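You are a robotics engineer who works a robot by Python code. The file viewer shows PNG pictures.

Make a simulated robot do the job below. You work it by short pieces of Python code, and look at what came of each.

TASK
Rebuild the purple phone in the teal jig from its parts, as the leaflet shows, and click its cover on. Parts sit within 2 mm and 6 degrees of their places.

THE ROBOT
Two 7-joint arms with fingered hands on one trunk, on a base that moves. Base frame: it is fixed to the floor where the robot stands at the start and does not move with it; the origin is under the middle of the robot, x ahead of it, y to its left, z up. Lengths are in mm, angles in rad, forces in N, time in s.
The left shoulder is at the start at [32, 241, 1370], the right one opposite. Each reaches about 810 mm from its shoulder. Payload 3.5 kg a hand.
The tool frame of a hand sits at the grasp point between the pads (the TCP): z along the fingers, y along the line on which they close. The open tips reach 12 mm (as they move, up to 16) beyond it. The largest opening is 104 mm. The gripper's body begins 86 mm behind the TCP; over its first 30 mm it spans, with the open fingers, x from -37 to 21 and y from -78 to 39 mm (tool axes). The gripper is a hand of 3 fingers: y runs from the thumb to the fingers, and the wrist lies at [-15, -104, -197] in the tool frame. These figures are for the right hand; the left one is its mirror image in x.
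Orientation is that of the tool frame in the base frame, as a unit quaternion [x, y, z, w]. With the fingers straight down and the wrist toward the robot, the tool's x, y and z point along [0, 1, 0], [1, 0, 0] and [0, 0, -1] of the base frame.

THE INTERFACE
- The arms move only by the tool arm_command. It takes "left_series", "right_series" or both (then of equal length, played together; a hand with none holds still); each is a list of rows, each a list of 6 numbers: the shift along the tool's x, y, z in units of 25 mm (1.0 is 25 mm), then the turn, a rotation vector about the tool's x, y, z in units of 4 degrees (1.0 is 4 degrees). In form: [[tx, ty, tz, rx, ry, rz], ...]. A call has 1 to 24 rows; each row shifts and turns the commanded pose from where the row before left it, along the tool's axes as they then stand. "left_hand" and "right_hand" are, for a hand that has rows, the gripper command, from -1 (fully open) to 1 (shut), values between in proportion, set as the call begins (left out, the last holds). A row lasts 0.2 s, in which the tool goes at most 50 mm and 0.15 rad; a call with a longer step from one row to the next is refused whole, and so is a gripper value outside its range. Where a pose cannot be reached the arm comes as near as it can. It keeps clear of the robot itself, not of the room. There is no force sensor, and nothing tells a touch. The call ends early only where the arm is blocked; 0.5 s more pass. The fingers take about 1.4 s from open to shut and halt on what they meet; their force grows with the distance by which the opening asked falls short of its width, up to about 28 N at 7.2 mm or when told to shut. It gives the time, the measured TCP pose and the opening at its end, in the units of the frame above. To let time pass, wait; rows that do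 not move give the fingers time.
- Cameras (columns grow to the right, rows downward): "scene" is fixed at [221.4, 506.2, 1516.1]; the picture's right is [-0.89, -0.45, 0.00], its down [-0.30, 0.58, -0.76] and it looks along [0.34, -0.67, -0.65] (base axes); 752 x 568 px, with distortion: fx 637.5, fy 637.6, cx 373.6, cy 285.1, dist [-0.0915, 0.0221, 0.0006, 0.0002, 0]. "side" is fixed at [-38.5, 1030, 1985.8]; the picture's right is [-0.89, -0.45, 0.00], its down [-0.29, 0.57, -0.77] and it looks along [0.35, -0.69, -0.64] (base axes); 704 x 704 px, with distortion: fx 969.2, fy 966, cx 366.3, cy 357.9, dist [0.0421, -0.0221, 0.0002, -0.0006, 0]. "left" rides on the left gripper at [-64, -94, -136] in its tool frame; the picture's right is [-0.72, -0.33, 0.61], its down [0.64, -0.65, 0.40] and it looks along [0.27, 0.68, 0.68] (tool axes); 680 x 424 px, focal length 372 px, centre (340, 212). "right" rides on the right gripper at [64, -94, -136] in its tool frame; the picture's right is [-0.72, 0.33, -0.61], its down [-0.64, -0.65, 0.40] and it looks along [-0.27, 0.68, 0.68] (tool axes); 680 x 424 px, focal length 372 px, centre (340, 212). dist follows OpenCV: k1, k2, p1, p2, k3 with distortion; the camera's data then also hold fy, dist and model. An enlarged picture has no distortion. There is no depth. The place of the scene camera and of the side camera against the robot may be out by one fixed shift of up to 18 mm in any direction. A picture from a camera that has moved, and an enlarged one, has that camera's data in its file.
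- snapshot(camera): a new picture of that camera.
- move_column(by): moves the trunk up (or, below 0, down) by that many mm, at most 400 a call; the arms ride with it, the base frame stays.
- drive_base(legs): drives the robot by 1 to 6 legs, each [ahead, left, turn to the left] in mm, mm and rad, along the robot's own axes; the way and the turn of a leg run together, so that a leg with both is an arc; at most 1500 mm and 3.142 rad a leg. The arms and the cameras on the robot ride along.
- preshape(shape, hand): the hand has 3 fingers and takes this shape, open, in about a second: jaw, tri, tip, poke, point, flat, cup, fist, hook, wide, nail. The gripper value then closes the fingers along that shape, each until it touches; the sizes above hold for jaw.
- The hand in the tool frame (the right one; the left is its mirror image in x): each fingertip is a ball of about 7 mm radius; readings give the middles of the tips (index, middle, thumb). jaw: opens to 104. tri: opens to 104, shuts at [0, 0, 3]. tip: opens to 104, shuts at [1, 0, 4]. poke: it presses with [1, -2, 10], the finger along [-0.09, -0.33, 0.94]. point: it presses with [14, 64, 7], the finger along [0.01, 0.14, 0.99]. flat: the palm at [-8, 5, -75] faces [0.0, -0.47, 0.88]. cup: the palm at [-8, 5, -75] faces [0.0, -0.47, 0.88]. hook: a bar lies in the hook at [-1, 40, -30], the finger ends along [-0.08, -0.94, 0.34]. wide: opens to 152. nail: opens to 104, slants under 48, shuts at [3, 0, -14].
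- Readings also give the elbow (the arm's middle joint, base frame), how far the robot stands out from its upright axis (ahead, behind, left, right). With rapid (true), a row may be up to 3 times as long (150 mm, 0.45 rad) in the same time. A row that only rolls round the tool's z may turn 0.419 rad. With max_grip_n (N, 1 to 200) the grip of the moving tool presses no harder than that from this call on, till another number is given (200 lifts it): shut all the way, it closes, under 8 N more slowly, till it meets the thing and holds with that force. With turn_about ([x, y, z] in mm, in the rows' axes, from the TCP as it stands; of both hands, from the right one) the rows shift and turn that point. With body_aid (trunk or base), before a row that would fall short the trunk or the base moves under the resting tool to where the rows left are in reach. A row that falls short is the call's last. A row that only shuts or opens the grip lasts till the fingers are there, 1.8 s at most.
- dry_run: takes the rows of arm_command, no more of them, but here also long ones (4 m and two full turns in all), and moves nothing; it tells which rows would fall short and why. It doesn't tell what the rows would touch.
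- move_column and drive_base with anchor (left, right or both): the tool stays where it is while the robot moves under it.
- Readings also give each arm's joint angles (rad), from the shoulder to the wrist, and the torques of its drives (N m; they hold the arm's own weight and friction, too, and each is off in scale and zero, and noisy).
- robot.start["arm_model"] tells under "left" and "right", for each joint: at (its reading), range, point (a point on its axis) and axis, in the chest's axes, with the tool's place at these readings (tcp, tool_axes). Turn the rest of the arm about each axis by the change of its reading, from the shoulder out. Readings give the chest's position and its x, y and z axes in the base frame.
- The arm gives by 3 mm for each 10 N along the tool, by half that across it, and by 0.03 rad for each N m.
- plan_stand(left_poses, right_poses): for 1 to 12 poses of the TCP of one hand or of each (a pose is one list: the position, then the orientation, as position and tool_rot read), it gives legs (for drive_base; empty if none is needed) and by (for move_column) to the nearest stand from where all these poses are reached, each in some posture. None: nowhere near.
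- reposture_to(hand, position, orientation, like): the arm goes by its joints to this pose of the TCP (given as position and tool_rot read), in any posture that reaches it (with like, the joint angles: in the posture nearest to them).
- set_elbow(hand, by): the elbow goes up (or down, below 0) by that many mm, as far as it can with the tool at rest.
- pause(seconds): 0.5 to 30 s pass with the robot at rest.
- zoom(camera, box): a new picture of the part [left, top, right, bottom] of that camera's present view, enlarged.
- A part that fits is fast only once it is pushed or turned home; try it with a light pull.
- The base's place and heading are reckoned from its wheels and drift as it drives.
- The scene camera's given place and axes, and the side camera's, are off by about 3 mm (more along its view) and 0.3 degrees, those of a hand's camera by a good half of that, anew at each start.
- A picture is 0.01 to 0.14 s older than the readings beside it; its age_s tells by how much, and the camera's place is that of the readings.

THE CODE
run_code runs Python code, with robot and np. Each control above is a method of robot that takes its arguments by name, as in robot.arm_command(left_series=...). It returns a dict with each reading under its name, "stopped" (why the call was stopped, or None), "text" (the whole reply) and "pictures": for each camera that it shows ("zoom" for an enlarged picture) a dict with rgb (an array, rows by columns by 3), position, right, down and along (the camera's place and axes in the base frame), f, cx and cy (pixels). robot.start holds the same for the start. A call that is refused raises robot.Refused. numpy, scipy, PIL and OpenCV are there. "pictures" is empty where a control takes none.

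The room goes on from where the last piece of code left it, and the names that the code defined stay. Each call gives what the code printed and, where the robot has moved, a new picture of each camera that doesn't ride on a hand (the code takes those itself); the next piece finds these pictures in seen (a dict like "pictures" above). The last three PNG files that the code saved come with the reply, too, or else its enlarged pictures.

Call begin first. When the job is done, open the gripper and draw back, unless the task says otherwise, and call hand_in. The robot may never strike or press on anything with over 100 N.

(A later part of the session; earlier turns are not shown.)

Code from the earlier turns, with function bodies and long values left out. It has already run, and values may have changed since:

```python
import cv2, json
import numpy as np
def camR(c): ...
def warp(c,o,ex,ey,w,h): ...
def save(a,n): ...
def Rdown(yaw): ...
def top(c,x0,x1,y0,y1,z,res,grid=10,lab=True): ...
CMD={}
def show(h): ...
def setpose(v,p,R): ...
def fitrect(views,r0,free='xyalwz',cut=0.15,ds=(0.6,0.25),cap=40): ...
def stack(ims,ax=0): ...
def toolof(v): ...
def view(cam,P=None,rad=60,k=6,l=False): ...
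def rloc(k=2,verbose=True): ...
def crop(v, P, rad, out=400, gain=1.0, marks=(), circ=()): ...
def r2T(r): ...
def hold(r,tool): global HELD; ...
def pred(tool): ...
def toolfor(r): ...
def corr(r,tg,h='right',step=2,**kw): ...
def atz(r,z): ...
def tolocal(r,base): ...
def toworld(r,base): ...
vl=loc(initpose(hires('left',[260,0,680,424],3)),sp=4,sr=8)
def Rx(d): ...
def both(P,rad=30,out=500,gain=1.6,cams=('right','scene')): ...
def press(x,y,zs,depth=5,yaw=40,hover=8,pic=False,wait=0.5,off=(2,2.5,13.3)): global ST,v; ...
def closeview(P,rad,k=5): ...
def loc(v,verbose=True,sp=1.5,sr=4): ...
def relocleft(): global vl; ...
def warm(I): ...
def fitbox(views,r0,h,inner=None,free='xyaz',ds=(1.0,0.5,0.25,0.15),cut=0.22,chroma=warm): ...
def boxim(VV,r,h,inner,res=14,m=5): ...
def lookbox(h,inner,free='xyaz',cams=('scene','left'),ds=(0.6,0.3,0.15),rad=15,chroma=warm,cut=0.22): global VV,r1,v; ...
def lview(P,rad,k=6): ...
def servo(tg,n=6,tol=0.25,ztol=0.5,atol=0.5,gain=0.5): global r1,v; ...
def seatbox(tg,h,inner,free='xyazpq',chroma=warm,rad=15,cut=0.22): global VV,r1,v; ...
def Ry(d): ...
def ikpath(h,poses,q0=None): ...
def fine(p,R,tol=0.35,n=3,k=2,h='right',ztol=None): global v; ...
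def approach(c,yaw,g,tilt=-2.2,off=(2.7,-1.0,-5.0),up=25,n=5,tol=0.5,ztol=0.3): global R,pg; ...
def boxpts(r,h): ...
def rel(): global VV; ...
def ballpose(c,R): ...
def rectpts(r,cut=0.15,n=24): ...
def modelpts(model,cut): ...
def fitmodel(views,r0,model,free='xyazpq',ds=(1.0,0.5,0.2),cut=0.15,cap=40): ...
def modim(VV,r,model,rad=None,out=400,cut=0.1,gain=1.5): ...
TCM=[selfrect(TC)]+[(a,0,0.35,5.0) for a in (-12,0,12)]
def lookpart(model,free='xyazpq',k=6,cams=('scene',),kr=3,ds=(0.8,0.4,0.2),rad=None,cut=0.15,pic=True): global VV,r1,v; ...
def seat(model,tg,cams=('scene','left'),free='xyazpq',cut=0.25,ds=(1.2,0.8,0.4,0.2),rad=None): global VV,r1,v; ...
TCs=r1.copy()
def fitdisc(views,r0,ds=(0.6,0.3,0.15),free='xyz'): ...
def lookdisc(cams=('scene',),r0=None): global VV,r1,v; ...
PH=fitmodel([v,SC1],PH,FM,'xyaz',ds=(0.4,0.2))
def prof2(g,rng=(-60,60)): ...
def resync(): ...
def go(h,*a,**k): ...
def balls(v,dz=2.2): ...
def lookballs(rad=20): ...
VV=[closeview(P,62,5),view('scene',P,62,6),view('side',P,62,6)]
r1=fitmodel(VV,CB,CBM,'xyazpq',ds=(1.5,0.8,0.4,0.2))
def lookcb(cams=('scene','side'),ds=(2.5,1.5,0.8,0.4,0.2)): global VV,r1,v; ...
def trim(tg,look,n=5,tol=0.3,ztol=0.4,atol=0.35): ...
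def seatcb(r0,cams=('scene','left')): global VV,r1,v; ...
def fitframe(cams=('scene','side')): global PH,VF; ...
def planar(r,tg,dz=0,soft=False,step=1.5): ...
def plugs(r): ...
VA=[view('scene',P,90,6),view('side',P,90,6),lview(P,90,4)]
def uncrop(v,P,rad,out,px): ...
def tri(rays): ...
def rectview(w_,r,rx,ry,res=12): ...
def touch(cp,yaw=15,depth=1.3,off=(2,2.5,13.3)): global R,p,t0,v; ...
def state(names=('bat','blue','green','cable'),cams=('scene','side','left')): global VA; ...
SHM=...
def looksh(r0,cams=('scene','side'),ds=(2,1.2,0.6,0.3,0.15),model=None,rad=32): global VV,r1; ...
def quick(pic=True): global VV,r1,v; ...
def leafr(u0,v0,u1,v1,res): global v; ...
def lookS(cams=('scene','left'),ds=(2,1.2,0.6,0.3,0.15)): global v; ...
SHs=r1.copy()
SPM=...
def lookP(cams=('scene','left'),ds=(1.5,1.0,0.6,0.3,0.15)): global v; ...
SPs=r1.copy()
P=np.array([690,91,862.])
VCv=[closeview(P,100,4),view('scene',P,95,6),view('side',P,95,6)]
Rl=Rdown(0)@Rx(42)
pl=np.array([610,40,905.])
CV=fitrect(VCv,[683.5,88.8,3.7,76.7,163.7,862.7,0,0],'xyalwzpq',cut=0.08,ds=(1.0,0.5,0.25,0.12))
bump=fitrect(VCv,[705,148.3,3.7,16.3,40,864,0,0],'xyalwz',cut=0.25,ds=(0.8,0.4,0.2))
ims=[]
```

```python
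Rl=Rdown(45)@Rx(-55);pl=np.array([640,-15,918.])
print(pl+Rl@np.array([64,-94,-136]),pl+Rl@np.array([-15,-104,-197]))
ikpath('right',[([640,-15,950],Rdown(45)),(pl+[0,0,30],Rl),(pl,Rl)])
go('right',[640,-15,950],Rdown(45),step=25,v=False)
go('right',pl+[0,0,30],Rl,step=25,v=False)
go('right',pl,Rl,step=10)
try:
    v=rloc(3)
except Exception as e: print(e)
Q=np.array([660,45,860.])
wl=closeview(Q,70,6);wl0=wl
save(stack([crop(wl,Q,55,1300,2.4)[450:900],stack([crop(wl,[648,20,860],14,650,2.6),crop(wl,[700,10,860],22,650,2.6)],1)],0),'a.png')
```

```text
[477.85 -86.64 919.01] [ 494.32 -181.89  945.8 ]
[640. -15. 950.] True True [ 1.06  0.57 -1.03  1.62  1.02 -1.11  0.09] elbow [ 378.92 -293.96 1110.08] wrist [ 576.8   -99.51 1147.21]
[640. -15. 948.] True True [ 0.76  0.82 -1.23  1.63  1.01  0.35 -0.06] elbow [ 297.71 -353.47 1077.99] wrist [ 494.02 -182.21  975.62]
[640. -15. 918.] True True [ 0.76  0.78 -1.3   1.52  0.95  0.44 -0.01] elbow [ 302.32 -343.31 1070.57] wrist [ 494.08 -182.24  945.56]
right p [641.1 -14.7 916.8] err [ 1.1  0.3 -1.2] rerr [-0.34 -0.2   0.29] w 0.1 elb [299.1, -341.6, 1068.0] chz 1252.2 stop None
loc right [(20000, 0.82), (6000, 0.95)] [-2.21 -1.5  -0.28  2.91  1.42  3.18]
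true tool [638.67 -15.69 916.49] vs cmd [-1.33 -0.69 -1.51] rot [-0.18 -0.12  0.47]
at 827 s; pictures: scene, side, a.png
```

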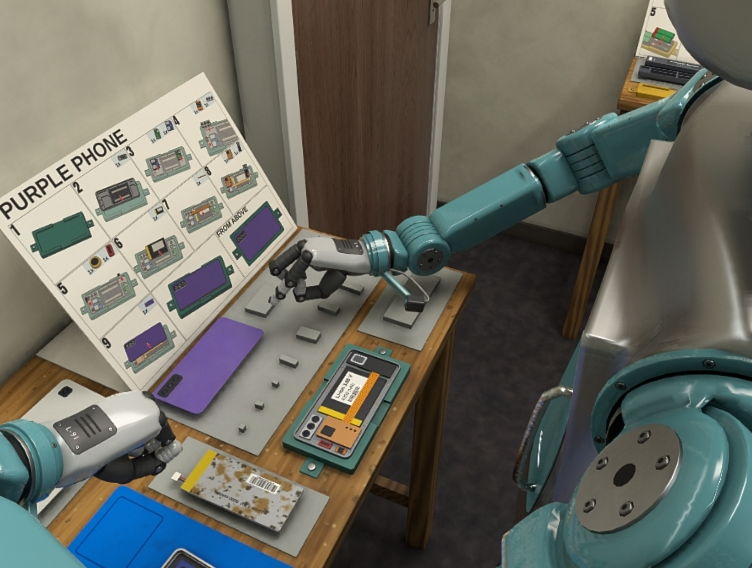

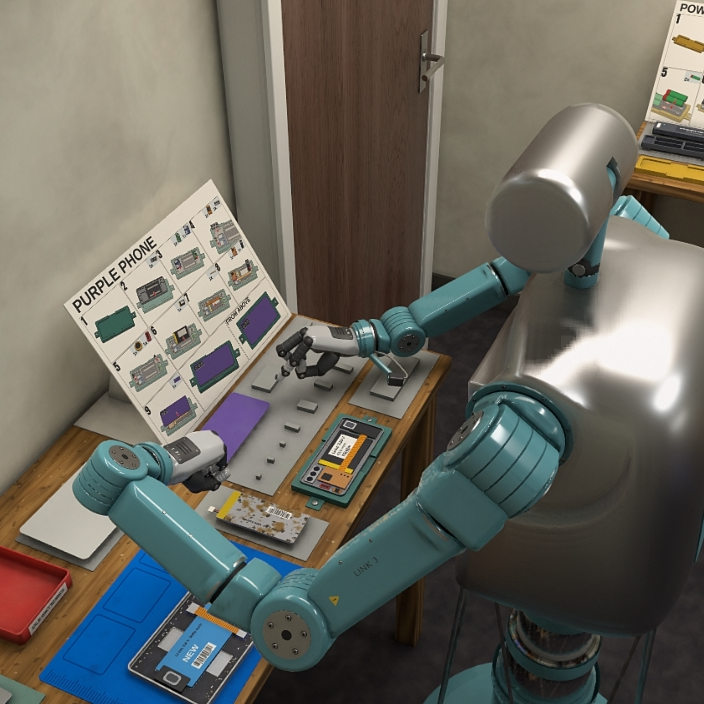

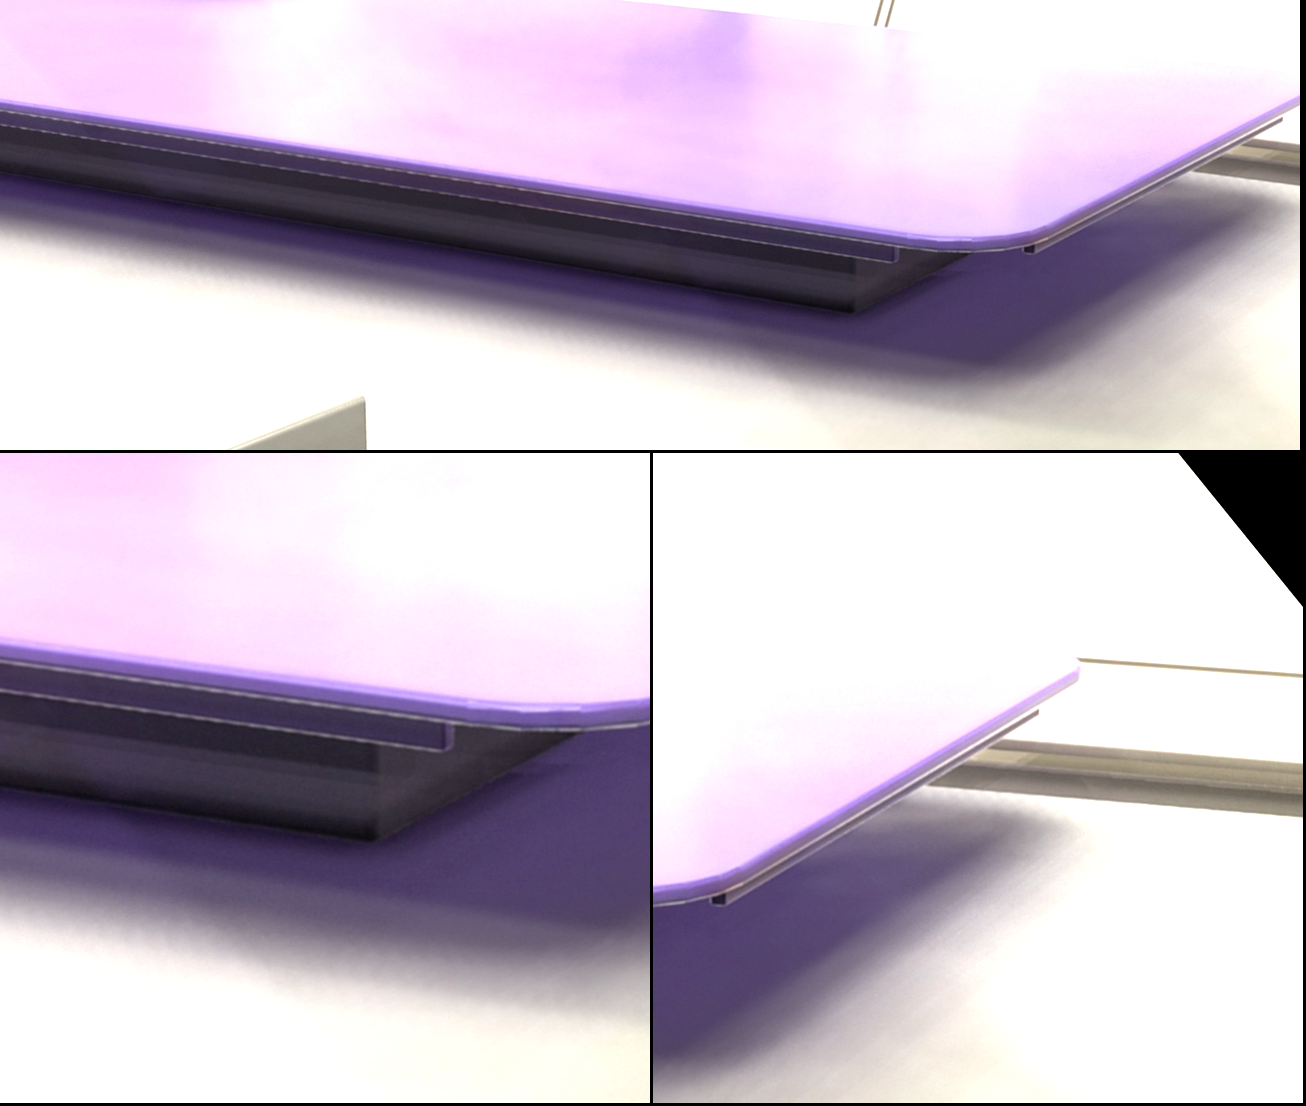

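```python
o,d=uncrop(wl,[648,20,860],14,650,(377,840-453));X=o+d*(851.2-o[2])/d[2];print('riser corner',X,tolocal(np.r_[X[:2],0,1,1,851.2,0,0],CV)[:2])
# heights on the vertical plane of the near edge
pC,RC=r2T(CV)
def onplane(px,xl):
    o,d=uncrop(wl,[648,20,860],14,650,px);n=RC[:,0]*[1,1,0];t=((pC+RC[:,0]*xl-o)@n)/(d@n);return o+d*t
for nm,px,xl in (('top edge',(200,667-453),-38.1),('side top',(200,670-453),-38.35),('bottom edge',(200,687-453),-38.35),('rib bottom',(200,718-453),-36.2)):
    print(nm,onplane(px,xl))
wl2=closeview(np.array([682,90,863.]),90,4)
sv=[]
for yl in (-60,-30,0,30,60):
    c=pC+RC@[-38.35,yl,0];im=warp(wl2 if yl>-10 else wl,np.array([c[0],c[1],868.])+RC[:,1]*5,-RC[:,1]/25,np.array([0,0,-1/25]),250,300).copy()
    for z in range(858,868): cv2.line(im,(0,(868-z)*25),(12,(868-z)*25),(255,0,0),1);cv2.putText(im,str(z),(14,(868-z)*25+4),0,0.35,(255,0,0),1)
    sv.append(np.clip(im*1.5,0,255).astype(np.uint8))
sv2=[]
for yl in (-60,-30,0,30,60):
    c=pC+RC@[-38.35,yl,0];im=warp(VCv[0],np.array([c[0],c[1],868.])+RC[:,1]*5,-RC[:,1]/25,np.array([0,0,-1/25]),250,300).copy()
    for z in range(858,868): cv2.line(im,(0,(868-z)*25),(12,(868-z)*25),(255,0,0),1);cv2.putText(im,str(z),(14,(868-z)*25+4),0,0.35,(255,0,0),1)
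    sv2.append(np.clip(im*2.0,0,255).astype(np.uint8))
save(stack([stack(sv,1),stack(sv2,1)],0),'a.png')
```

```text
riser corner [667.   28.9 851.2] [-18.99 -59.75]
top edge [648.03  26.43 864.07]
side top [647.79  26.27 864.01]
bottom edge [647.79  26.27 863.24]
rib bottom [649.85  27.65 861.2 ]
at 827 s; pictures: a.png
```

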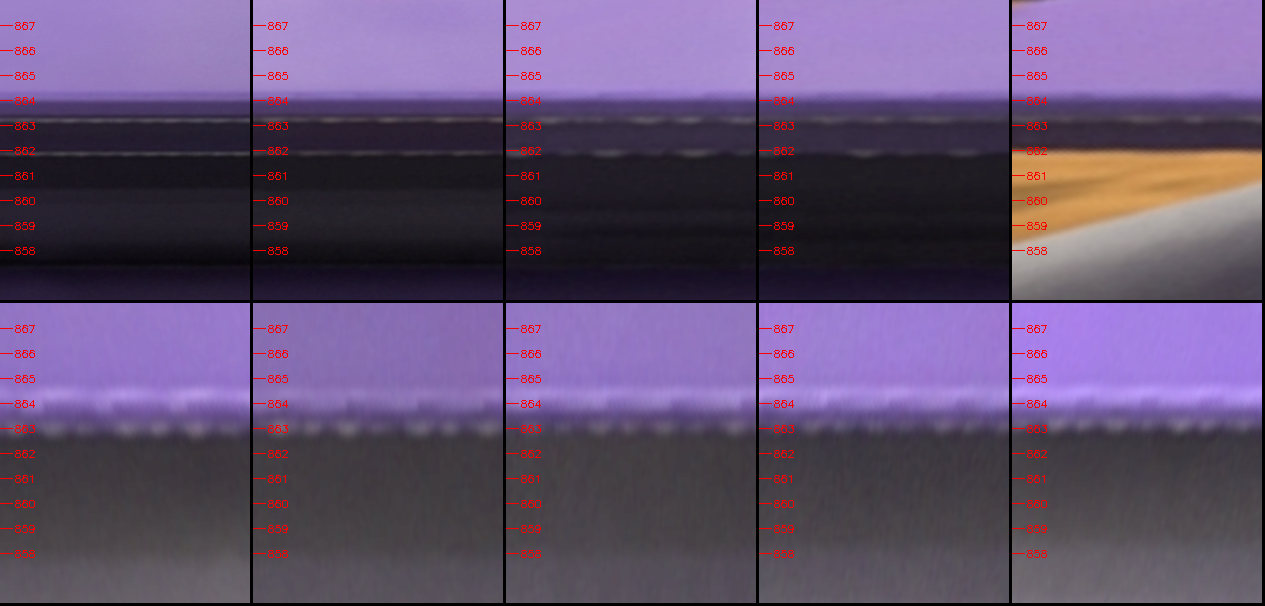

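```python
CV[3:6]=[76.8,163.6,864.2];CV[6:]=0
CVM=[np.array([0,0,0,76.8,163.6,-0.25,0,0]),np.array([24.42,57.44,0,16.34,40.08,0.5,0,0])]
go('right',CMD['right'][0]+[-10,0,35],step=15,v=False)
go('right',[650,40,950],Rdown(25),step=25,v=False)
touch([CV[0]+5,CV[1],864.2],yaw=25,depth=1.2)
go('right',CMD['right'][0]+[-7,-0.4,0],step=1.5,v=False)
go('right',CMD['right'][0]+[0,0,6],step=2,v=False)
go('right',[640,20,935],Rdown(15),step=20,v=False)
def lookcv(r0,cams=('scene','side'),ds=(3,2,1.2,0.6,0.3,0.15),free='xyazpq',k=4):
    global VV,r1
    P=r2T(r0)[0]
    VV=[closeview(P,100,k)]+[lview(P,95,k) if c=='left' else view(c,P,95,6) for c in cams]
    r1=fitmodel(VV,r0,CVM,free,ds=ds,cut=0.12);print('from',r0,'\nfit ',r1)
    save(modim(VV,r1,CVM,90),'a.png')
v=rloc(3);resync();r0=CV.copy();r0[0]-=5;lookcv(r0)
```

```text
fine err [-0.31  0.78 -0.28] [-0.19  0.13 -0.17]
touch [ 0.64 -0.81 -0.4 ] [-0.47 -1.41  2.71] [1.3, 0.2, 2.9]
loc right [(19592, 0.98), (6000, 0.98)] [-1.42 -0.62  1.6   1.77  1.37  1.75]
true tool [640.76  18.91 934.08] vs cmd [ 0.76 -1.09 -0.92] rot [0.19 0.01 0.05]
from [677.07  89.74   3.74  76.8  163.6  864.2    0.     0.  ] 
fit  [676.98  90.29   3.82  76.8  163.6  864.17   0.05   0.11]
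at 837 s; pictures: scene, side, a.png
```

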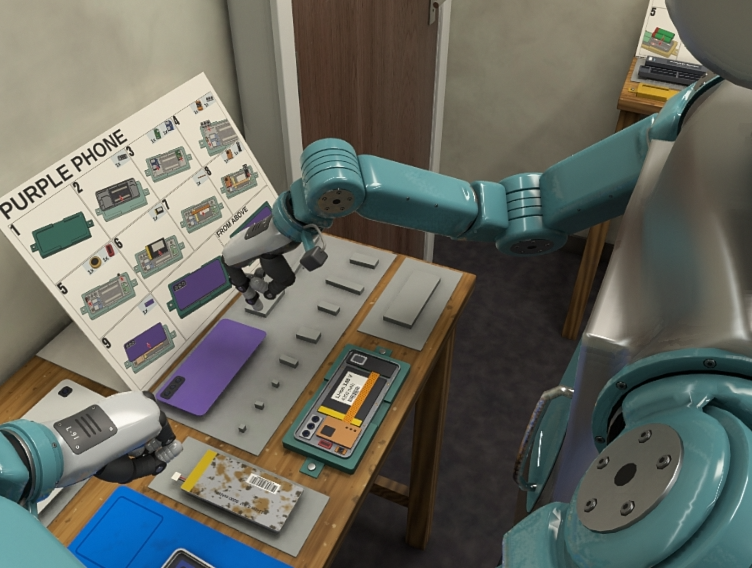

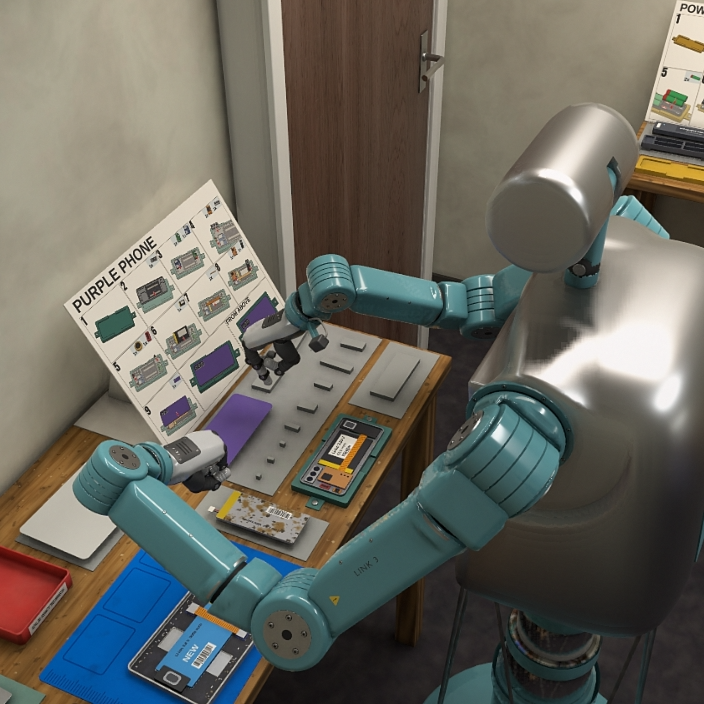

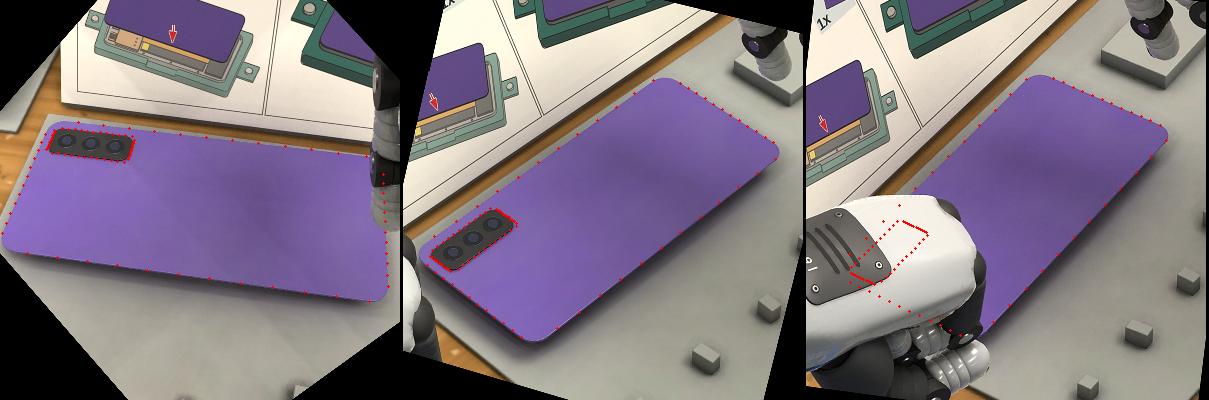

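```python
CV=r1.copy();CV[6:]=0;CV[5]=864.2
show('right')
ST=robot.set_elbow(hand='right',by=70);show('right')
ST=robot.preshape(shape='jaw',hand='right')
v=rloc(2);resync()
pC,RC=r2T(CV);R=Rdown(CV[2])
pg=np.array([CV[0],CV[1],863.7+5.9])+R[:,1]*1.0+R[:,0]*1.5
ikpath('right',[(pg+[-10,0,50],R),(pg,R)])
go('right',pg+[-8,0,50],R,step=20,g=-0.57,max_grip_n=4,v=False)
go('right',pg+[0,0,18],R,step=8,v=False)
fine(pg+[0,0,16],R,n=3,tol=0.6);resync()
show('right');print(ST['right_fingertips'])
both(pg,60,650,cams=('right','scene'))
```

```text
right p [642.3  19.1 932.7] err [ 1.54  0.19 -1.38] rerr [-0.1  -0.08 -0.1 ] w 0.1 elb [351.3, -199.4, 1029.7] chz 1252.4 stop None
right p [641.5  20.  933.3] err [ 0.74  1.09 -0.78] rerr [-0.17 -0.17 -0.19] w 0.1 elb [392.4, -255.8, 1099.7] chz 1251.7 stop None
loc right [(19663, 0.98), (6000, 0.95)] [-0.1  -0.67  0.88 -1.41  0.04 -0.17]
true tool [641.08  19.02 933.93] vs cmd [ 0.32  0.11 -0.16] rot [-0.11  0.02 -0.11]
[667.88  91.85 919.6 ] True True [ 1.11  0.13 -1.2   1.36  0.42 -1.35  1.04] elbow [ 413.06 -164.87 1098.56] wrist [ 564.55   69.78 1116.84]
[677.88  91.85 869.6 ] True True [ 1.06  0.09 -1.23  1.19  0.37 -1.2   1.04] elbow [ 405.1  -152.16 1085.03] wrist [ 574.62   69.81 1066.84]
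fine err [ 0.88 -1.09 -2.72] [-0.17 -0.12 -0.3 ]
fine err [ 1.55  0.42 -0.35] [-0.09 -0.16 -0.2 ]
fine err [-0.95  0.73 -0.08] [-0.13 -0.16 -0.22]
right p [679.9  90.7 885.9] err [ 1.07 -0.43  0.22] rerr [-0.13 -0.    0.1 ] w 80.1 elb [407.0, -155.4, 1086.7] chz 1251.8 stop None
[[5.9, 48.0, 4.5], [-11.1, 48.0, 3.8], [0.6, -48.9, 2.9]]
at 847 s; pictures: scene, side, a.png
```

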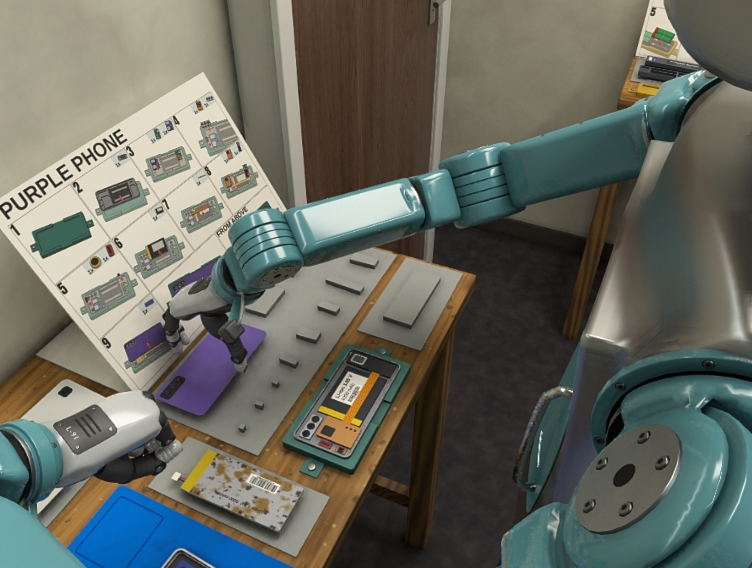

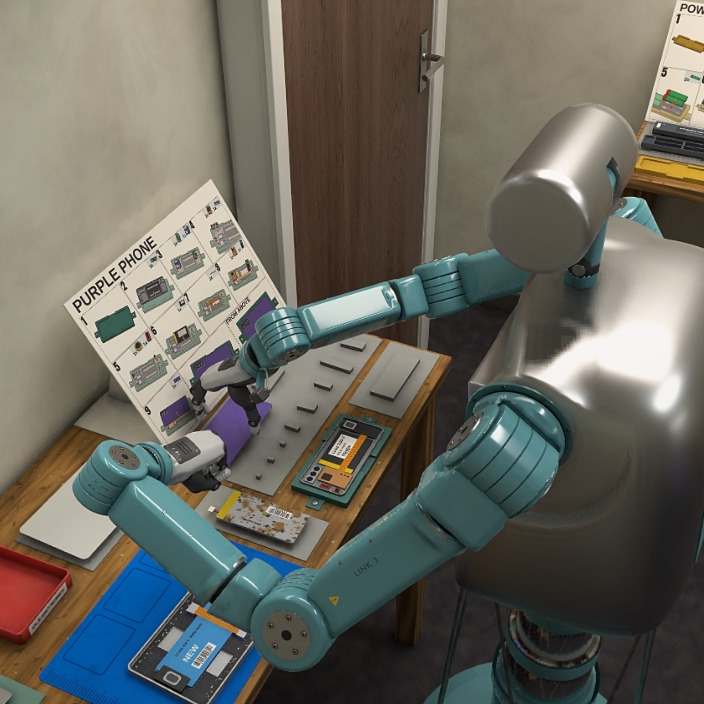

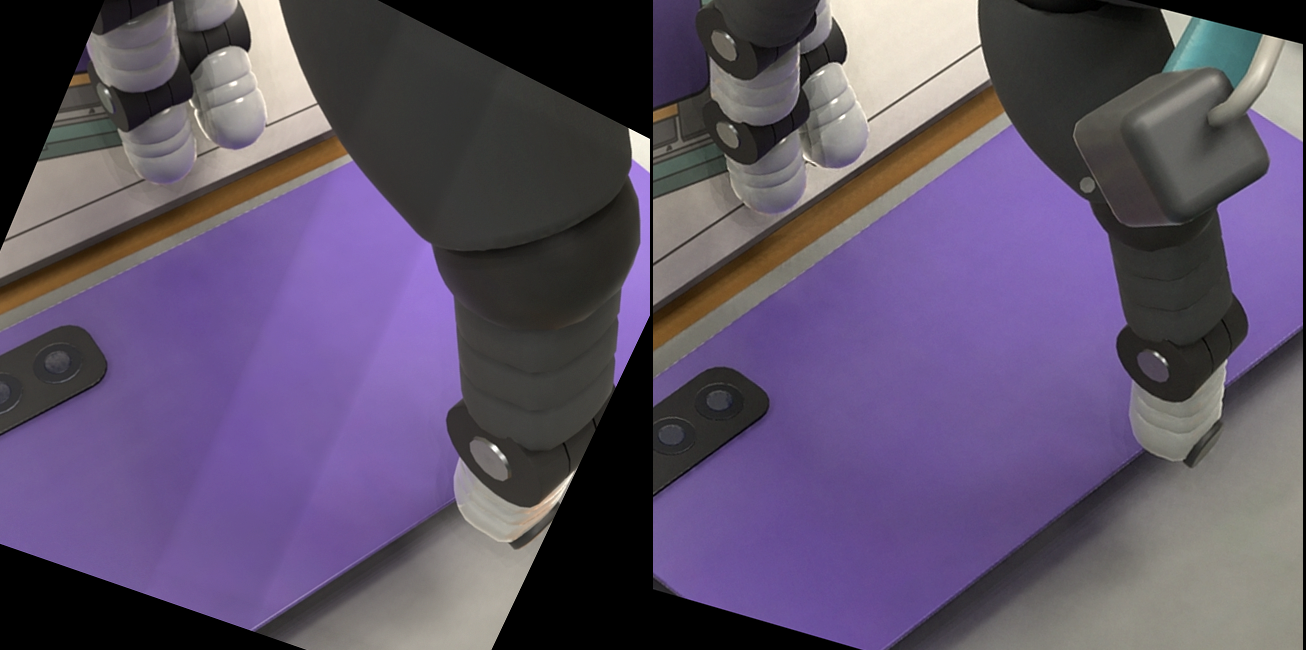

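```python
go('right',pg+[0,0,1.2],R,step=3,v=False)
fine(pg,R,n=5,tol=0.6,ztol=0.25)
show('right');print(ST['right_fingertips'])
lookballs()
```

```text
fine err [ 0.37 -1.61 -0.73] [-0.08 -0.07  0.33]
fine err [0.23 0.4  0.2 ] [-0.1  -0.11  0.32]
right p [678.5  92.1 869.6] err [ 0.42  1.45 -0.8 ] rerr [ 0.08  0.08 -0.29] w 80.1 elb [403.8, -148.1, 1083.2] chz 1252.2 stop None
[[5.9, 48.0, 4.5], [-11.1, 48.0, 3.8], [0.6, -48.9, 2.9]]
[[725.18 100.28 862.62]
 [726.22  83.32 863.29]
 [628.79  89.07 864.4 ]]
at 849 s; pictures: scene, side, a.png
```

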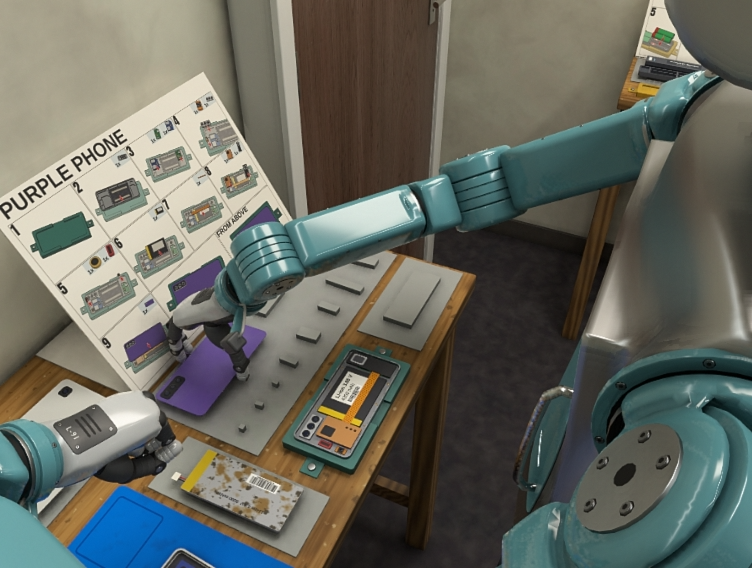

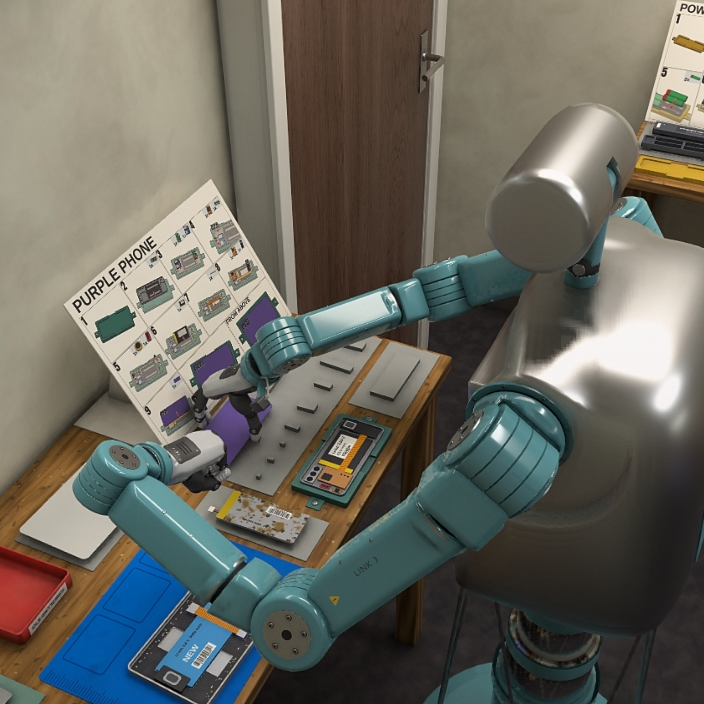

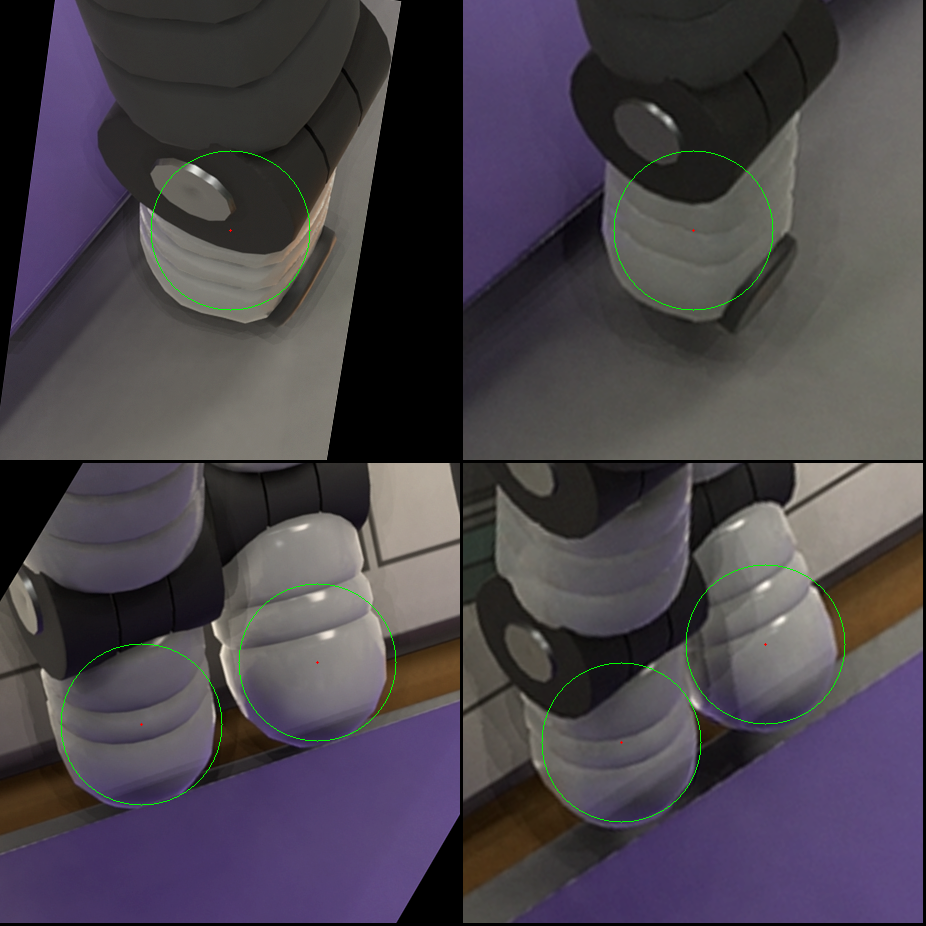

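```python
W=balls(v);pt,Rt=toolof(v)
sc=view('scene',W[2],22,6)
for nm,P,a,b in (('thumb',W[2],(190,190),(646-463,131)),('index',(W[0]+W[1])/2,(25,610-463),(527-463,652-463))):
    X,e=tri([uncrop(v,P,20,460,a),uncrop(sc,P,20,460,b)]);print(nm,Rt.T@(X-pt),e)
for nm,P,a,b in (('thumb ball',W[2],(232,236),(693-463,237)),('index ball',(W[0]+W[1])/2,(135,728-463),(615-463,746-463))):
    X,e=tri([uncrop(v,P,20,460,a),uncrop(sc,P,20,460,b)]);print(nm,Rt.T@(X-pt),e)
ims=[]
for P in (W[2],W[0]):
    w_=view('left',P+[0,0,8],30,6);setpose(w_,vl['position'],camR(vl));ims.append(crop(w_,P+[0,0,8],25,500,1.6))
save(stack(ims,1),'a.png')
```

```text
thumb [  9.88 -51.77 -16.99] [0.05, 0.05]
index [14.76 50.13 -8.03] [0.33, 0.33]
thumb ball [  0.82 -49.19   5.59] [0.07, 0.07]
index ball [ 6.3  48.32  7.18] [0.05, 0.05]
at 849 s; pictures: a.png
```

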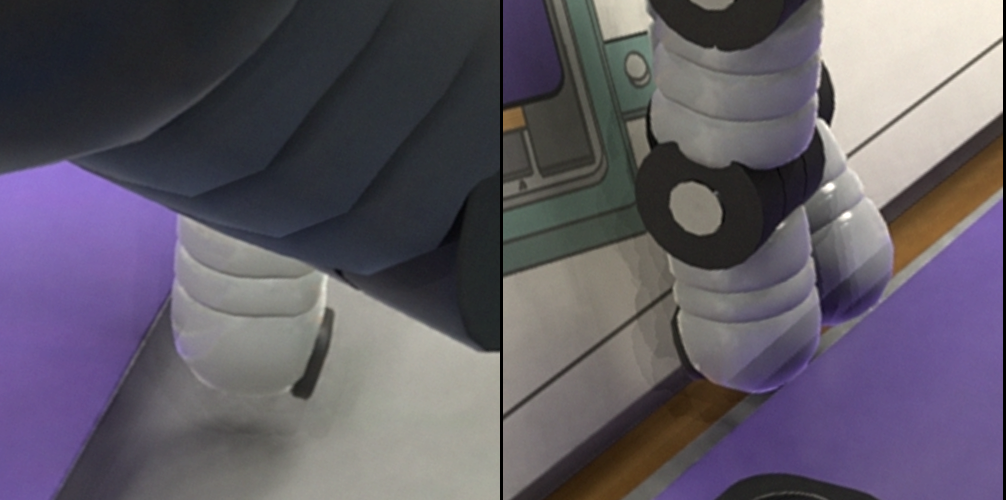

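```python
R=Rdown(CV[2])@Rx(-0.7);pg[2]=868.9
go('right',CMD['right'][0]+[0,0,-0.5],CMD['right'][1]@Rx(-0.7),v=False)
fine(pg,R,n=4,tol=0.7,ztol=0.3)
go('right',g=-0.25,nmin=5,max_grip_n=4);print(ST['right_fingertips'])
v=rloc(3);lookcv(CV,ds=(2,1.2,0.6,0.3,0.15));hold(r1,toolof(v))
```

```text
fine err [-0.18  0.44  0.24] [ 0.12 -0.14  0.27]
right p [679.5  92.6 868.2] err [ 1.42  1.95 -1.7 ] rerr [-0.19  0.21 -0.29] w 73.1 elb [406.2, -154.4, 1086.1] chz 1252.2 stop None
[[6.3, 43.9, 3.7], [-10.9, 44.0, 3.8], [0.2, -43.8, 3.1]]
loc right [(17910, 0.98), (3114, 0.97)] [-1.52 -0.73  0.55  0.13  0.26 -1.12]
true tool [677.88  91.77 868.72] vs cmd [-0.2   1.13 -1.18] rot [-0.18  0.22 -0.35]
from [676.98  90.29   3.82  76.8  163.6  864.2    0.     0.  ] 
fit  [678.35  90.58   3.68  76.8  163.6  864.7    0.    -1.42]
held at [-1.21  0.37  4.03]
at 852 s; pictures: scene, side, a.png
```

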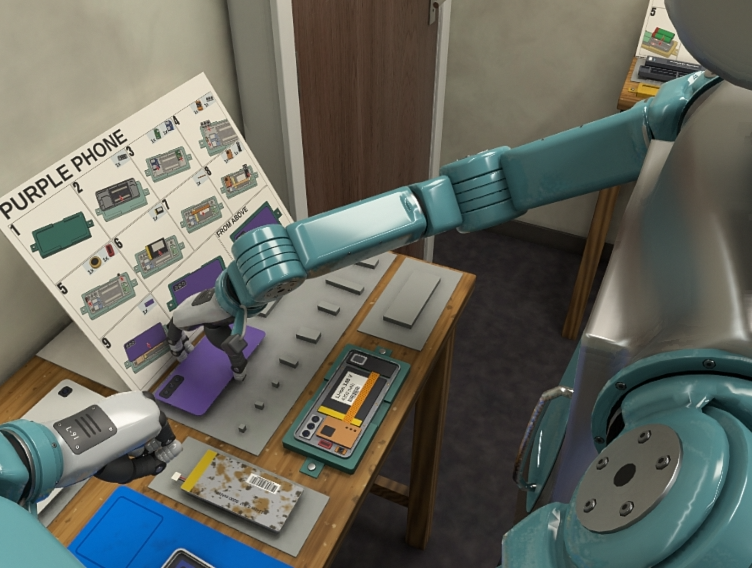

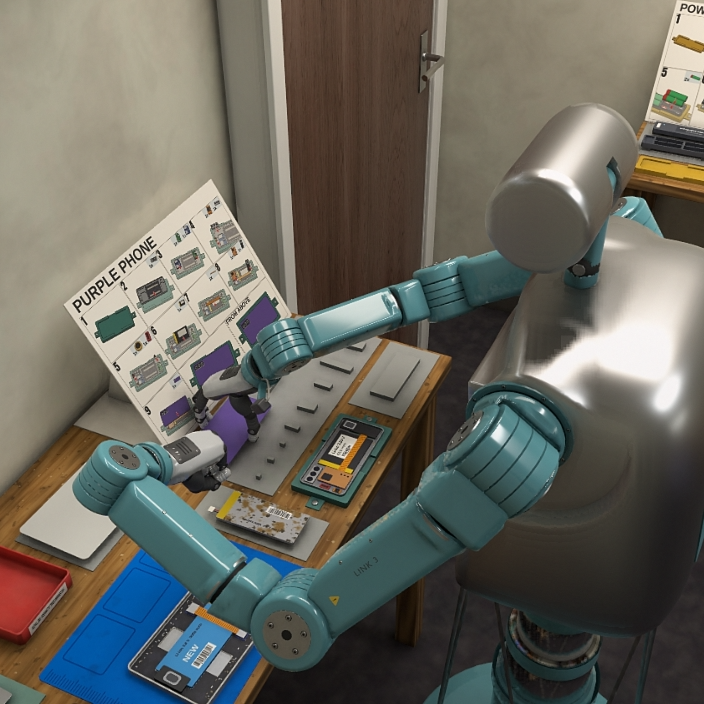

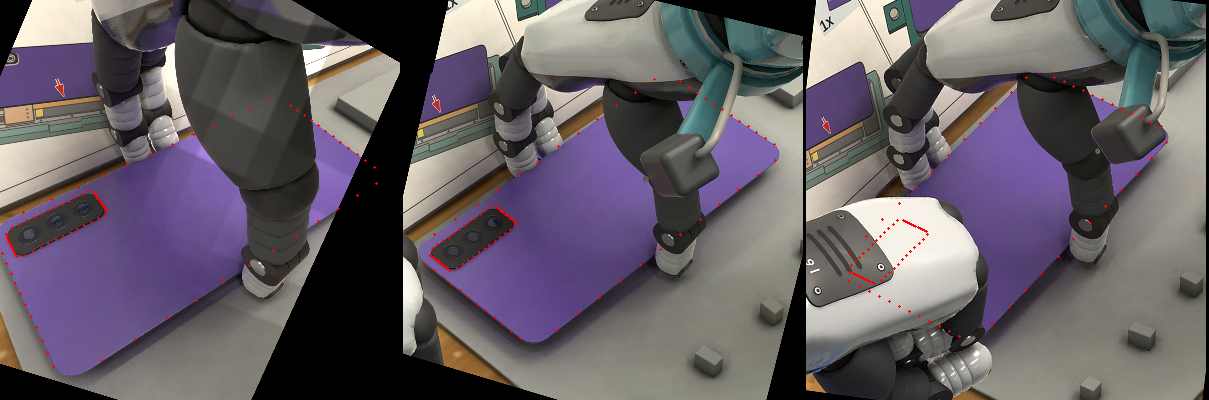

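```python
resync()
go('right',CMD['right'][0]+[-1,0,6],step=2);print(ST['right_fingertips'])
v=rloc(3,False);lookcv(pred(toolof(v)),ds=(2,1.2,0.6,0.3,0.15));hold(r1,toolof(v))
ST=robot.pause(seconds=5.0);print(ST['right_fingertips']);show('right')
v=rloc(3,False);lookcv(pred(toolof(v)),ds=(2,1.2,0.6,0.3,0.15));hold(r1,toolof(v))
```

```text
right p [677.3  91.9 874.9] err [0.42 0.13 0.18] rerr [-0.01 -0.01  0.06] w 73.1 elb [407.9, -151.9, 1084.1] chz 1252.2 stop None
[[6.3, 43.9, 3.7], [-10.9, 44.0, 3.8], [0.2, -43.8, 3.1]]
from [677.31  90.49   3.72  76.8  163.6  871.03   0.05  -1.43] 
fit  [677.34  90.4    3.76  76.8  163.6  870.94   2.16  -1.36]
held at [-1.3   0.39  4.11]
[[6.3, 43.9, 3.7], [-10.9, 44.0, 3.8], [0.2, -43.8, 3.1]]
right p [677.3  91.9 874.8] err [0.42 0.13 0.08] rerr [-0.01 -0.01  0.06] w 73.1 elb [407.9, -151.9, 1084.1] chz 1252.2 stop None
from [677.3   90.42   3.75  76.8  163.6  871.03   2.14  -1.32] 
fit  [677.32  90.43   3.74  76.8  163.6  870.99   2.13  -1.34]
held at [-1.29  0.42  4.15]
at 858 s; pictures: scene, side, a.png
```

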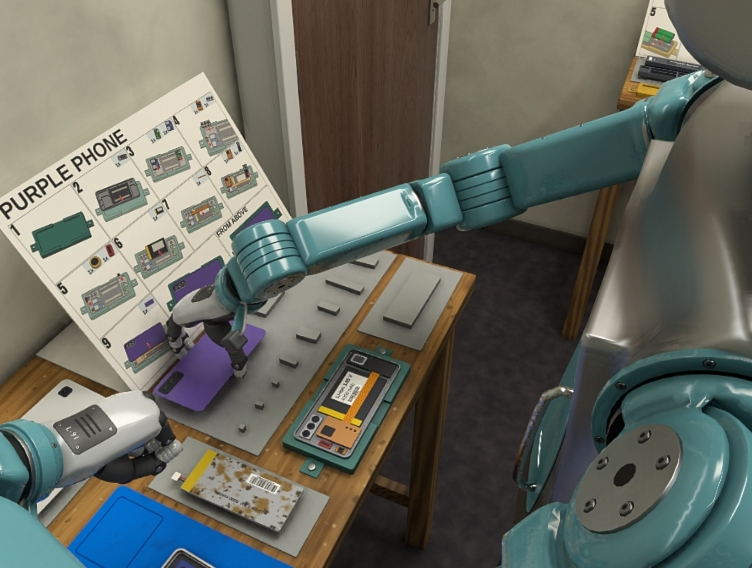

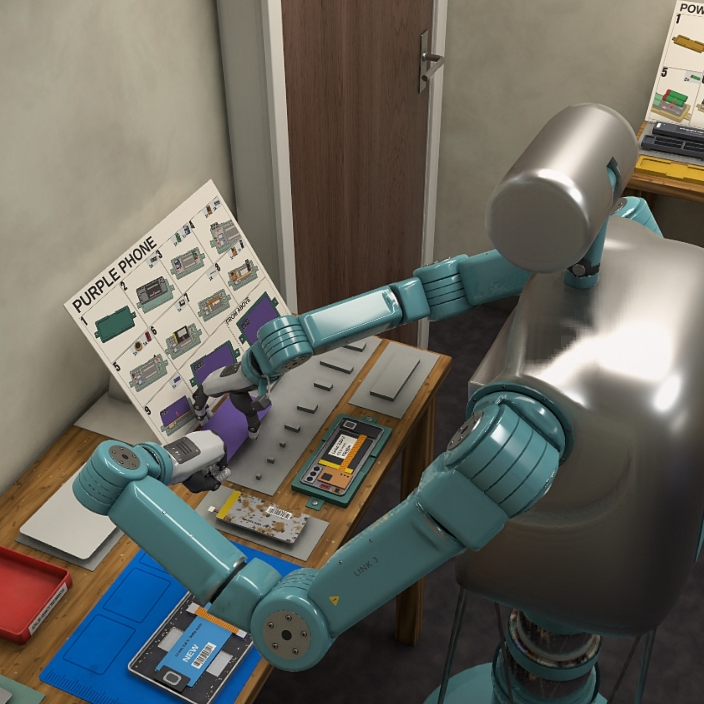

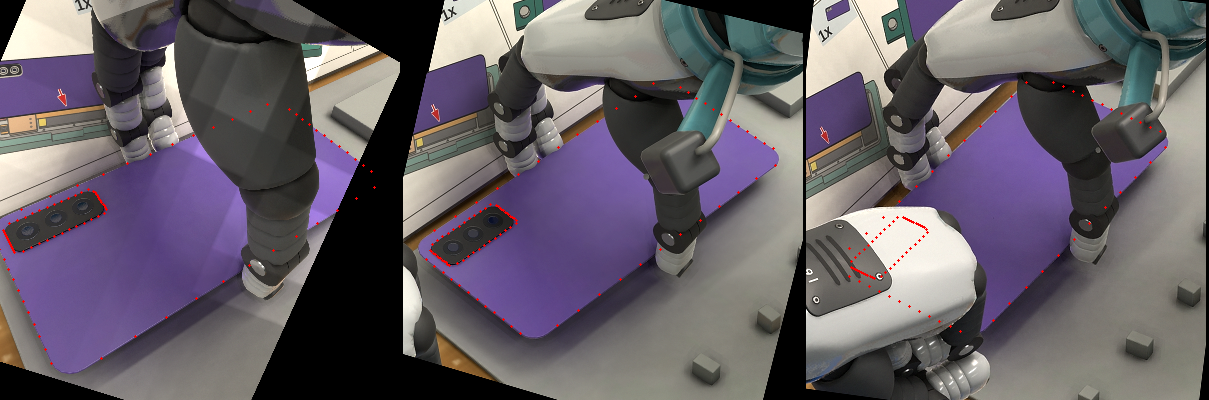

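```python
resync();fitframe()
tgv=toworld(np.array([0,0,0,76.8,163.6,1.1,0,0]),PH);print(tgv)
pt,Rt=toolfor(atz(tgv,885));print(pt,Rt)
ikpath('right',[(CMD['right'][0]+[-6,0,16],CMD['right'][1]),(pt,Rt)])
go('right',CMD['right'][0]+[-6,0,16],step=4,v=False)
go('right',pt+[0,0,2],Rt,step=12)
def lookC(cams=('scene','left'),ds=(2,1.2,0.6,0.3,0.15)):
    global v
    v=rloc(3,False);lookcv(pred(toolof(v)),cams=cams,ds=ds)
lookC(cams=('scene','left','side'));hold(r1,toolof(v));print(ST['right_fingertips'])
```

```text
frame [483.7   58.31   2.58  76.67 163.65 864.4    0.     0.  ] was [483.7   58.27   2.56  76.67 163.65 864.4    0.     0.  ]
[483.7   58.31   2.58  76.8  163.6  865.5    0.     0.  ]
[483.3   59.74 889.1 ] [[-0.04  1.   -0.02]
 [ 1.    0.04 -0.04]
 [-0.04 -0.02 -1.  ]]
[670.8   91.69 891.14] True True [ 1.07  0.12 -1.22  1.29  0.37 -1.28  1.05] elbow [ 406.99 -159.82 1088.69] wrist [ 565.95   70.56 1087.51]
[483.3   59.74 889.1 ] True True [ 0.84  0.34 -1.36  2.07  0.19 -1.76  1.35] elbow [ 355.14 -226.18 1039.23] wrist [ 382.61   47.95 1088.65]
right p [482.6  59.1 890.5] err [-0.7  -0.64 -0.6 ] rerr [-0.12 -0.41  0.22] w 73.1 elb [351.4, -226.5, 1038.6] chz 1253.1 stop None
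loc left [(20000, 0.78)] [-0.27 -2.98 -2.45 -1.48 -0.42  4.25]
from [483.12  57.26   2.79  76.8  163.6  885.98   0.09  -0.41] 
fit  [482.8   57.37   2.7   76.8  163.6  886.47   0.04  -0.11]
held at [-1.18  0.1   3.66]
[[6.3, 43.9, 3.7], [-10.9, 44.0, 3.8], [0.2, -43.8, 3.1]]
at 863 s; pictures: scene, side, a.png
```

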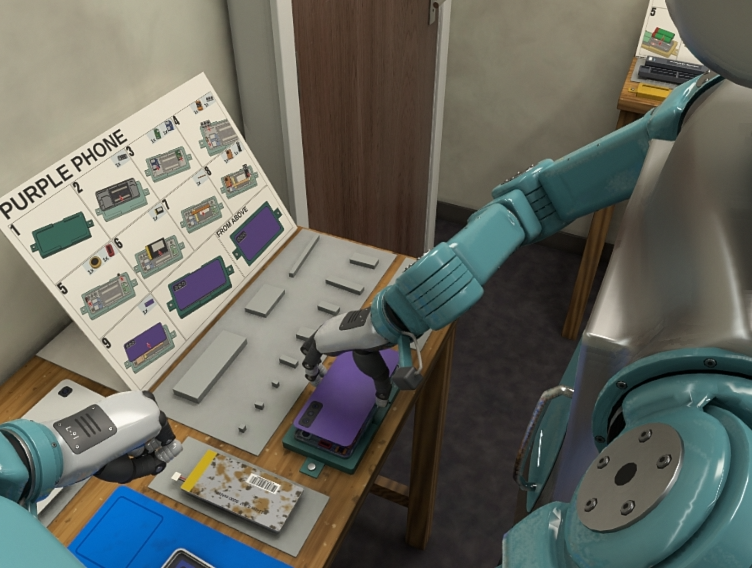

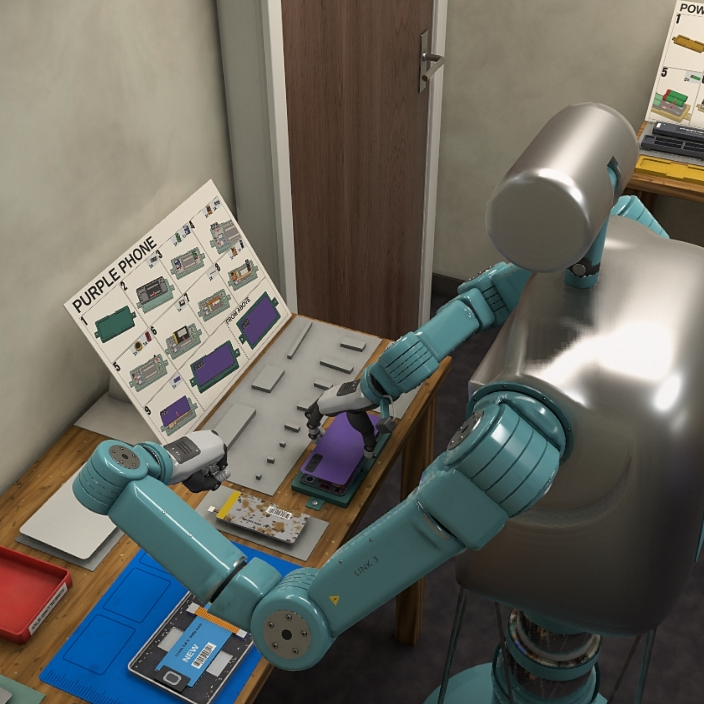

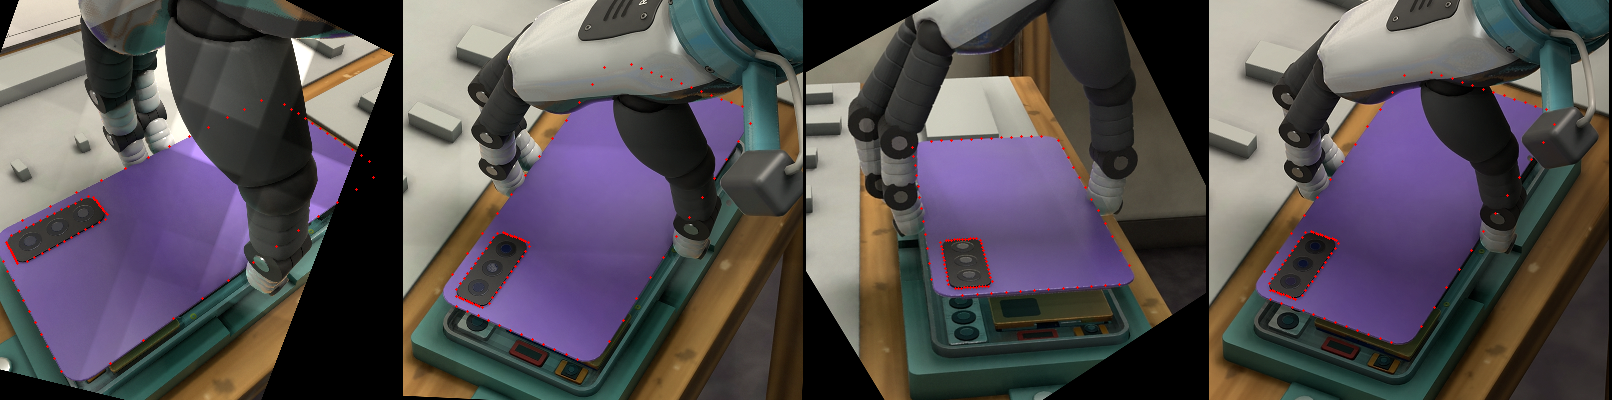

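```python
corr(r1,atz(tgv,874),step=4,v=False)
lookC(cams=('scene','left','side'),ds=(1.2,0.6,0.3,0.15));hold(r1,toolof(v))
corr(r1,atz(tgv,870.5),step=2,v=False)
print(trim(atz(tgv,870.0),lambda:lookC(cams=('scene','left','side'),ds=(1.0,0.5,0.25,0.12)),n=6,tol=0.25,ztol=0.8,atol=0.2))
print(ST['right_fingertips'])
```

```text
corr [  0.9    0.93 -12.47] [-0.04  0.11 -0.12]
loc left [(20000, 0.8)] [-0.31 -2.98 -2.49 -1.41 -0.39  4.36]
from [484.74  58.94   2.72  76.8  163.6  874.47  -0.    -0.04] 
fit  [484.69  58.95   2.72  76.8  163.6  874.51   0.    -0.06]
held at [-1.17  0.05  3.61]
corr [-0.98 -0.64 -4.01] [-0.    0.06 -0.15]
loc left [(20000, 0.78)] [-0.35 -2.91 -2.52 -1.52 -0.47  4.4 ]
from [483.74  58.67   2.28  76.8  163.6  869.45   0.09  -0.09] 
fit  [483.7   58.67   2.25  76.8  163.6  869.53   0.01  -0.09]
held at [-1.16  0.01  3.54]
0 err [ 0.   -0.37  0.47] [-0.01  0.09  0.33]
loc left [(20000, 0.77)] [-0.35 -2.93 -2.54 -1.56 -0.43  4.47]
from [483.69  58.55   2.24  76.8  163.6  869.59   0.    -0.1 ] 
fit  [483.71  58.54   2.22  76.8  163.6  869.54   0.02  -0.12]
held at [-1.17  0.03  3.59]
1 err [-0.   -0.23  0.46] [-0.02  0.12  0.36]
loc left [(20000, 0.78)] [-0.47 -2.92 -2.56 -1.65 -0.68  4.62]
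from [483.77  58.44   2.23  76.8  163.6  869.59  -0.01  -0.12] 
fit  [483.74  58.44   2.22  76.8  163.6  869.59  -0.01  -0.13]
held at [-1.16 -0.    3.59]
2 err [-0.04 -0.14  0.41] [0.01 0.13 0.35]
loc left [(20000, 0.78)] [-0.4  -2.98 -2.49 -1.53 -0.58  4.5 ]
from [484.13  57.43   2.69  76.8  163.6  869.13   0.12  -0.13] 
fit  [484.2   57.36   2.74  76.8  163.6  869.4   -0.03  -0.11]
held at [-1.24  0.07  3.32]
3 err [-0.5   0.94  0.6 ] [ 0.03  0.11 -0.17]
loc left [(20000, 0.77)] [-0.25 -3.01 -2.54 -1.58 -0.47  4.34]
from [484.24  57.48   2.77  76.8  163.6  869.58  -0.02  -0.1 ] 
fit  [484.17  57.59   2.71  76.8  163.6  869.58   0.01  -0.13]
held at [-1.13  0.01  3.31]
4 err [-0.47  0.72  0.42] [-0.01  0.13 -0.14]
loc left [(20000, 0.77)] [-0.26 -2.94 -2.51 -1.56 -0.03  4.26]
from [484.18  58.59   2.63  76.8  163.6  870.07  -0.09  -0.22] 
fit  [484.32  58.55   2.65  76.8  163.6  869.85   0.1   -0.28]
held at [-1.17  0.15  3.54]
5 err [-0.61 -0.24  0.15] [-0.1   0.28 -0.07]
False
[[6.3, 43.9, 3.7], [-10.9, 44.0, 3.8], [0.2, -43.8, 3.1]]
at 867 s; pictures: scene, side, a.png
```

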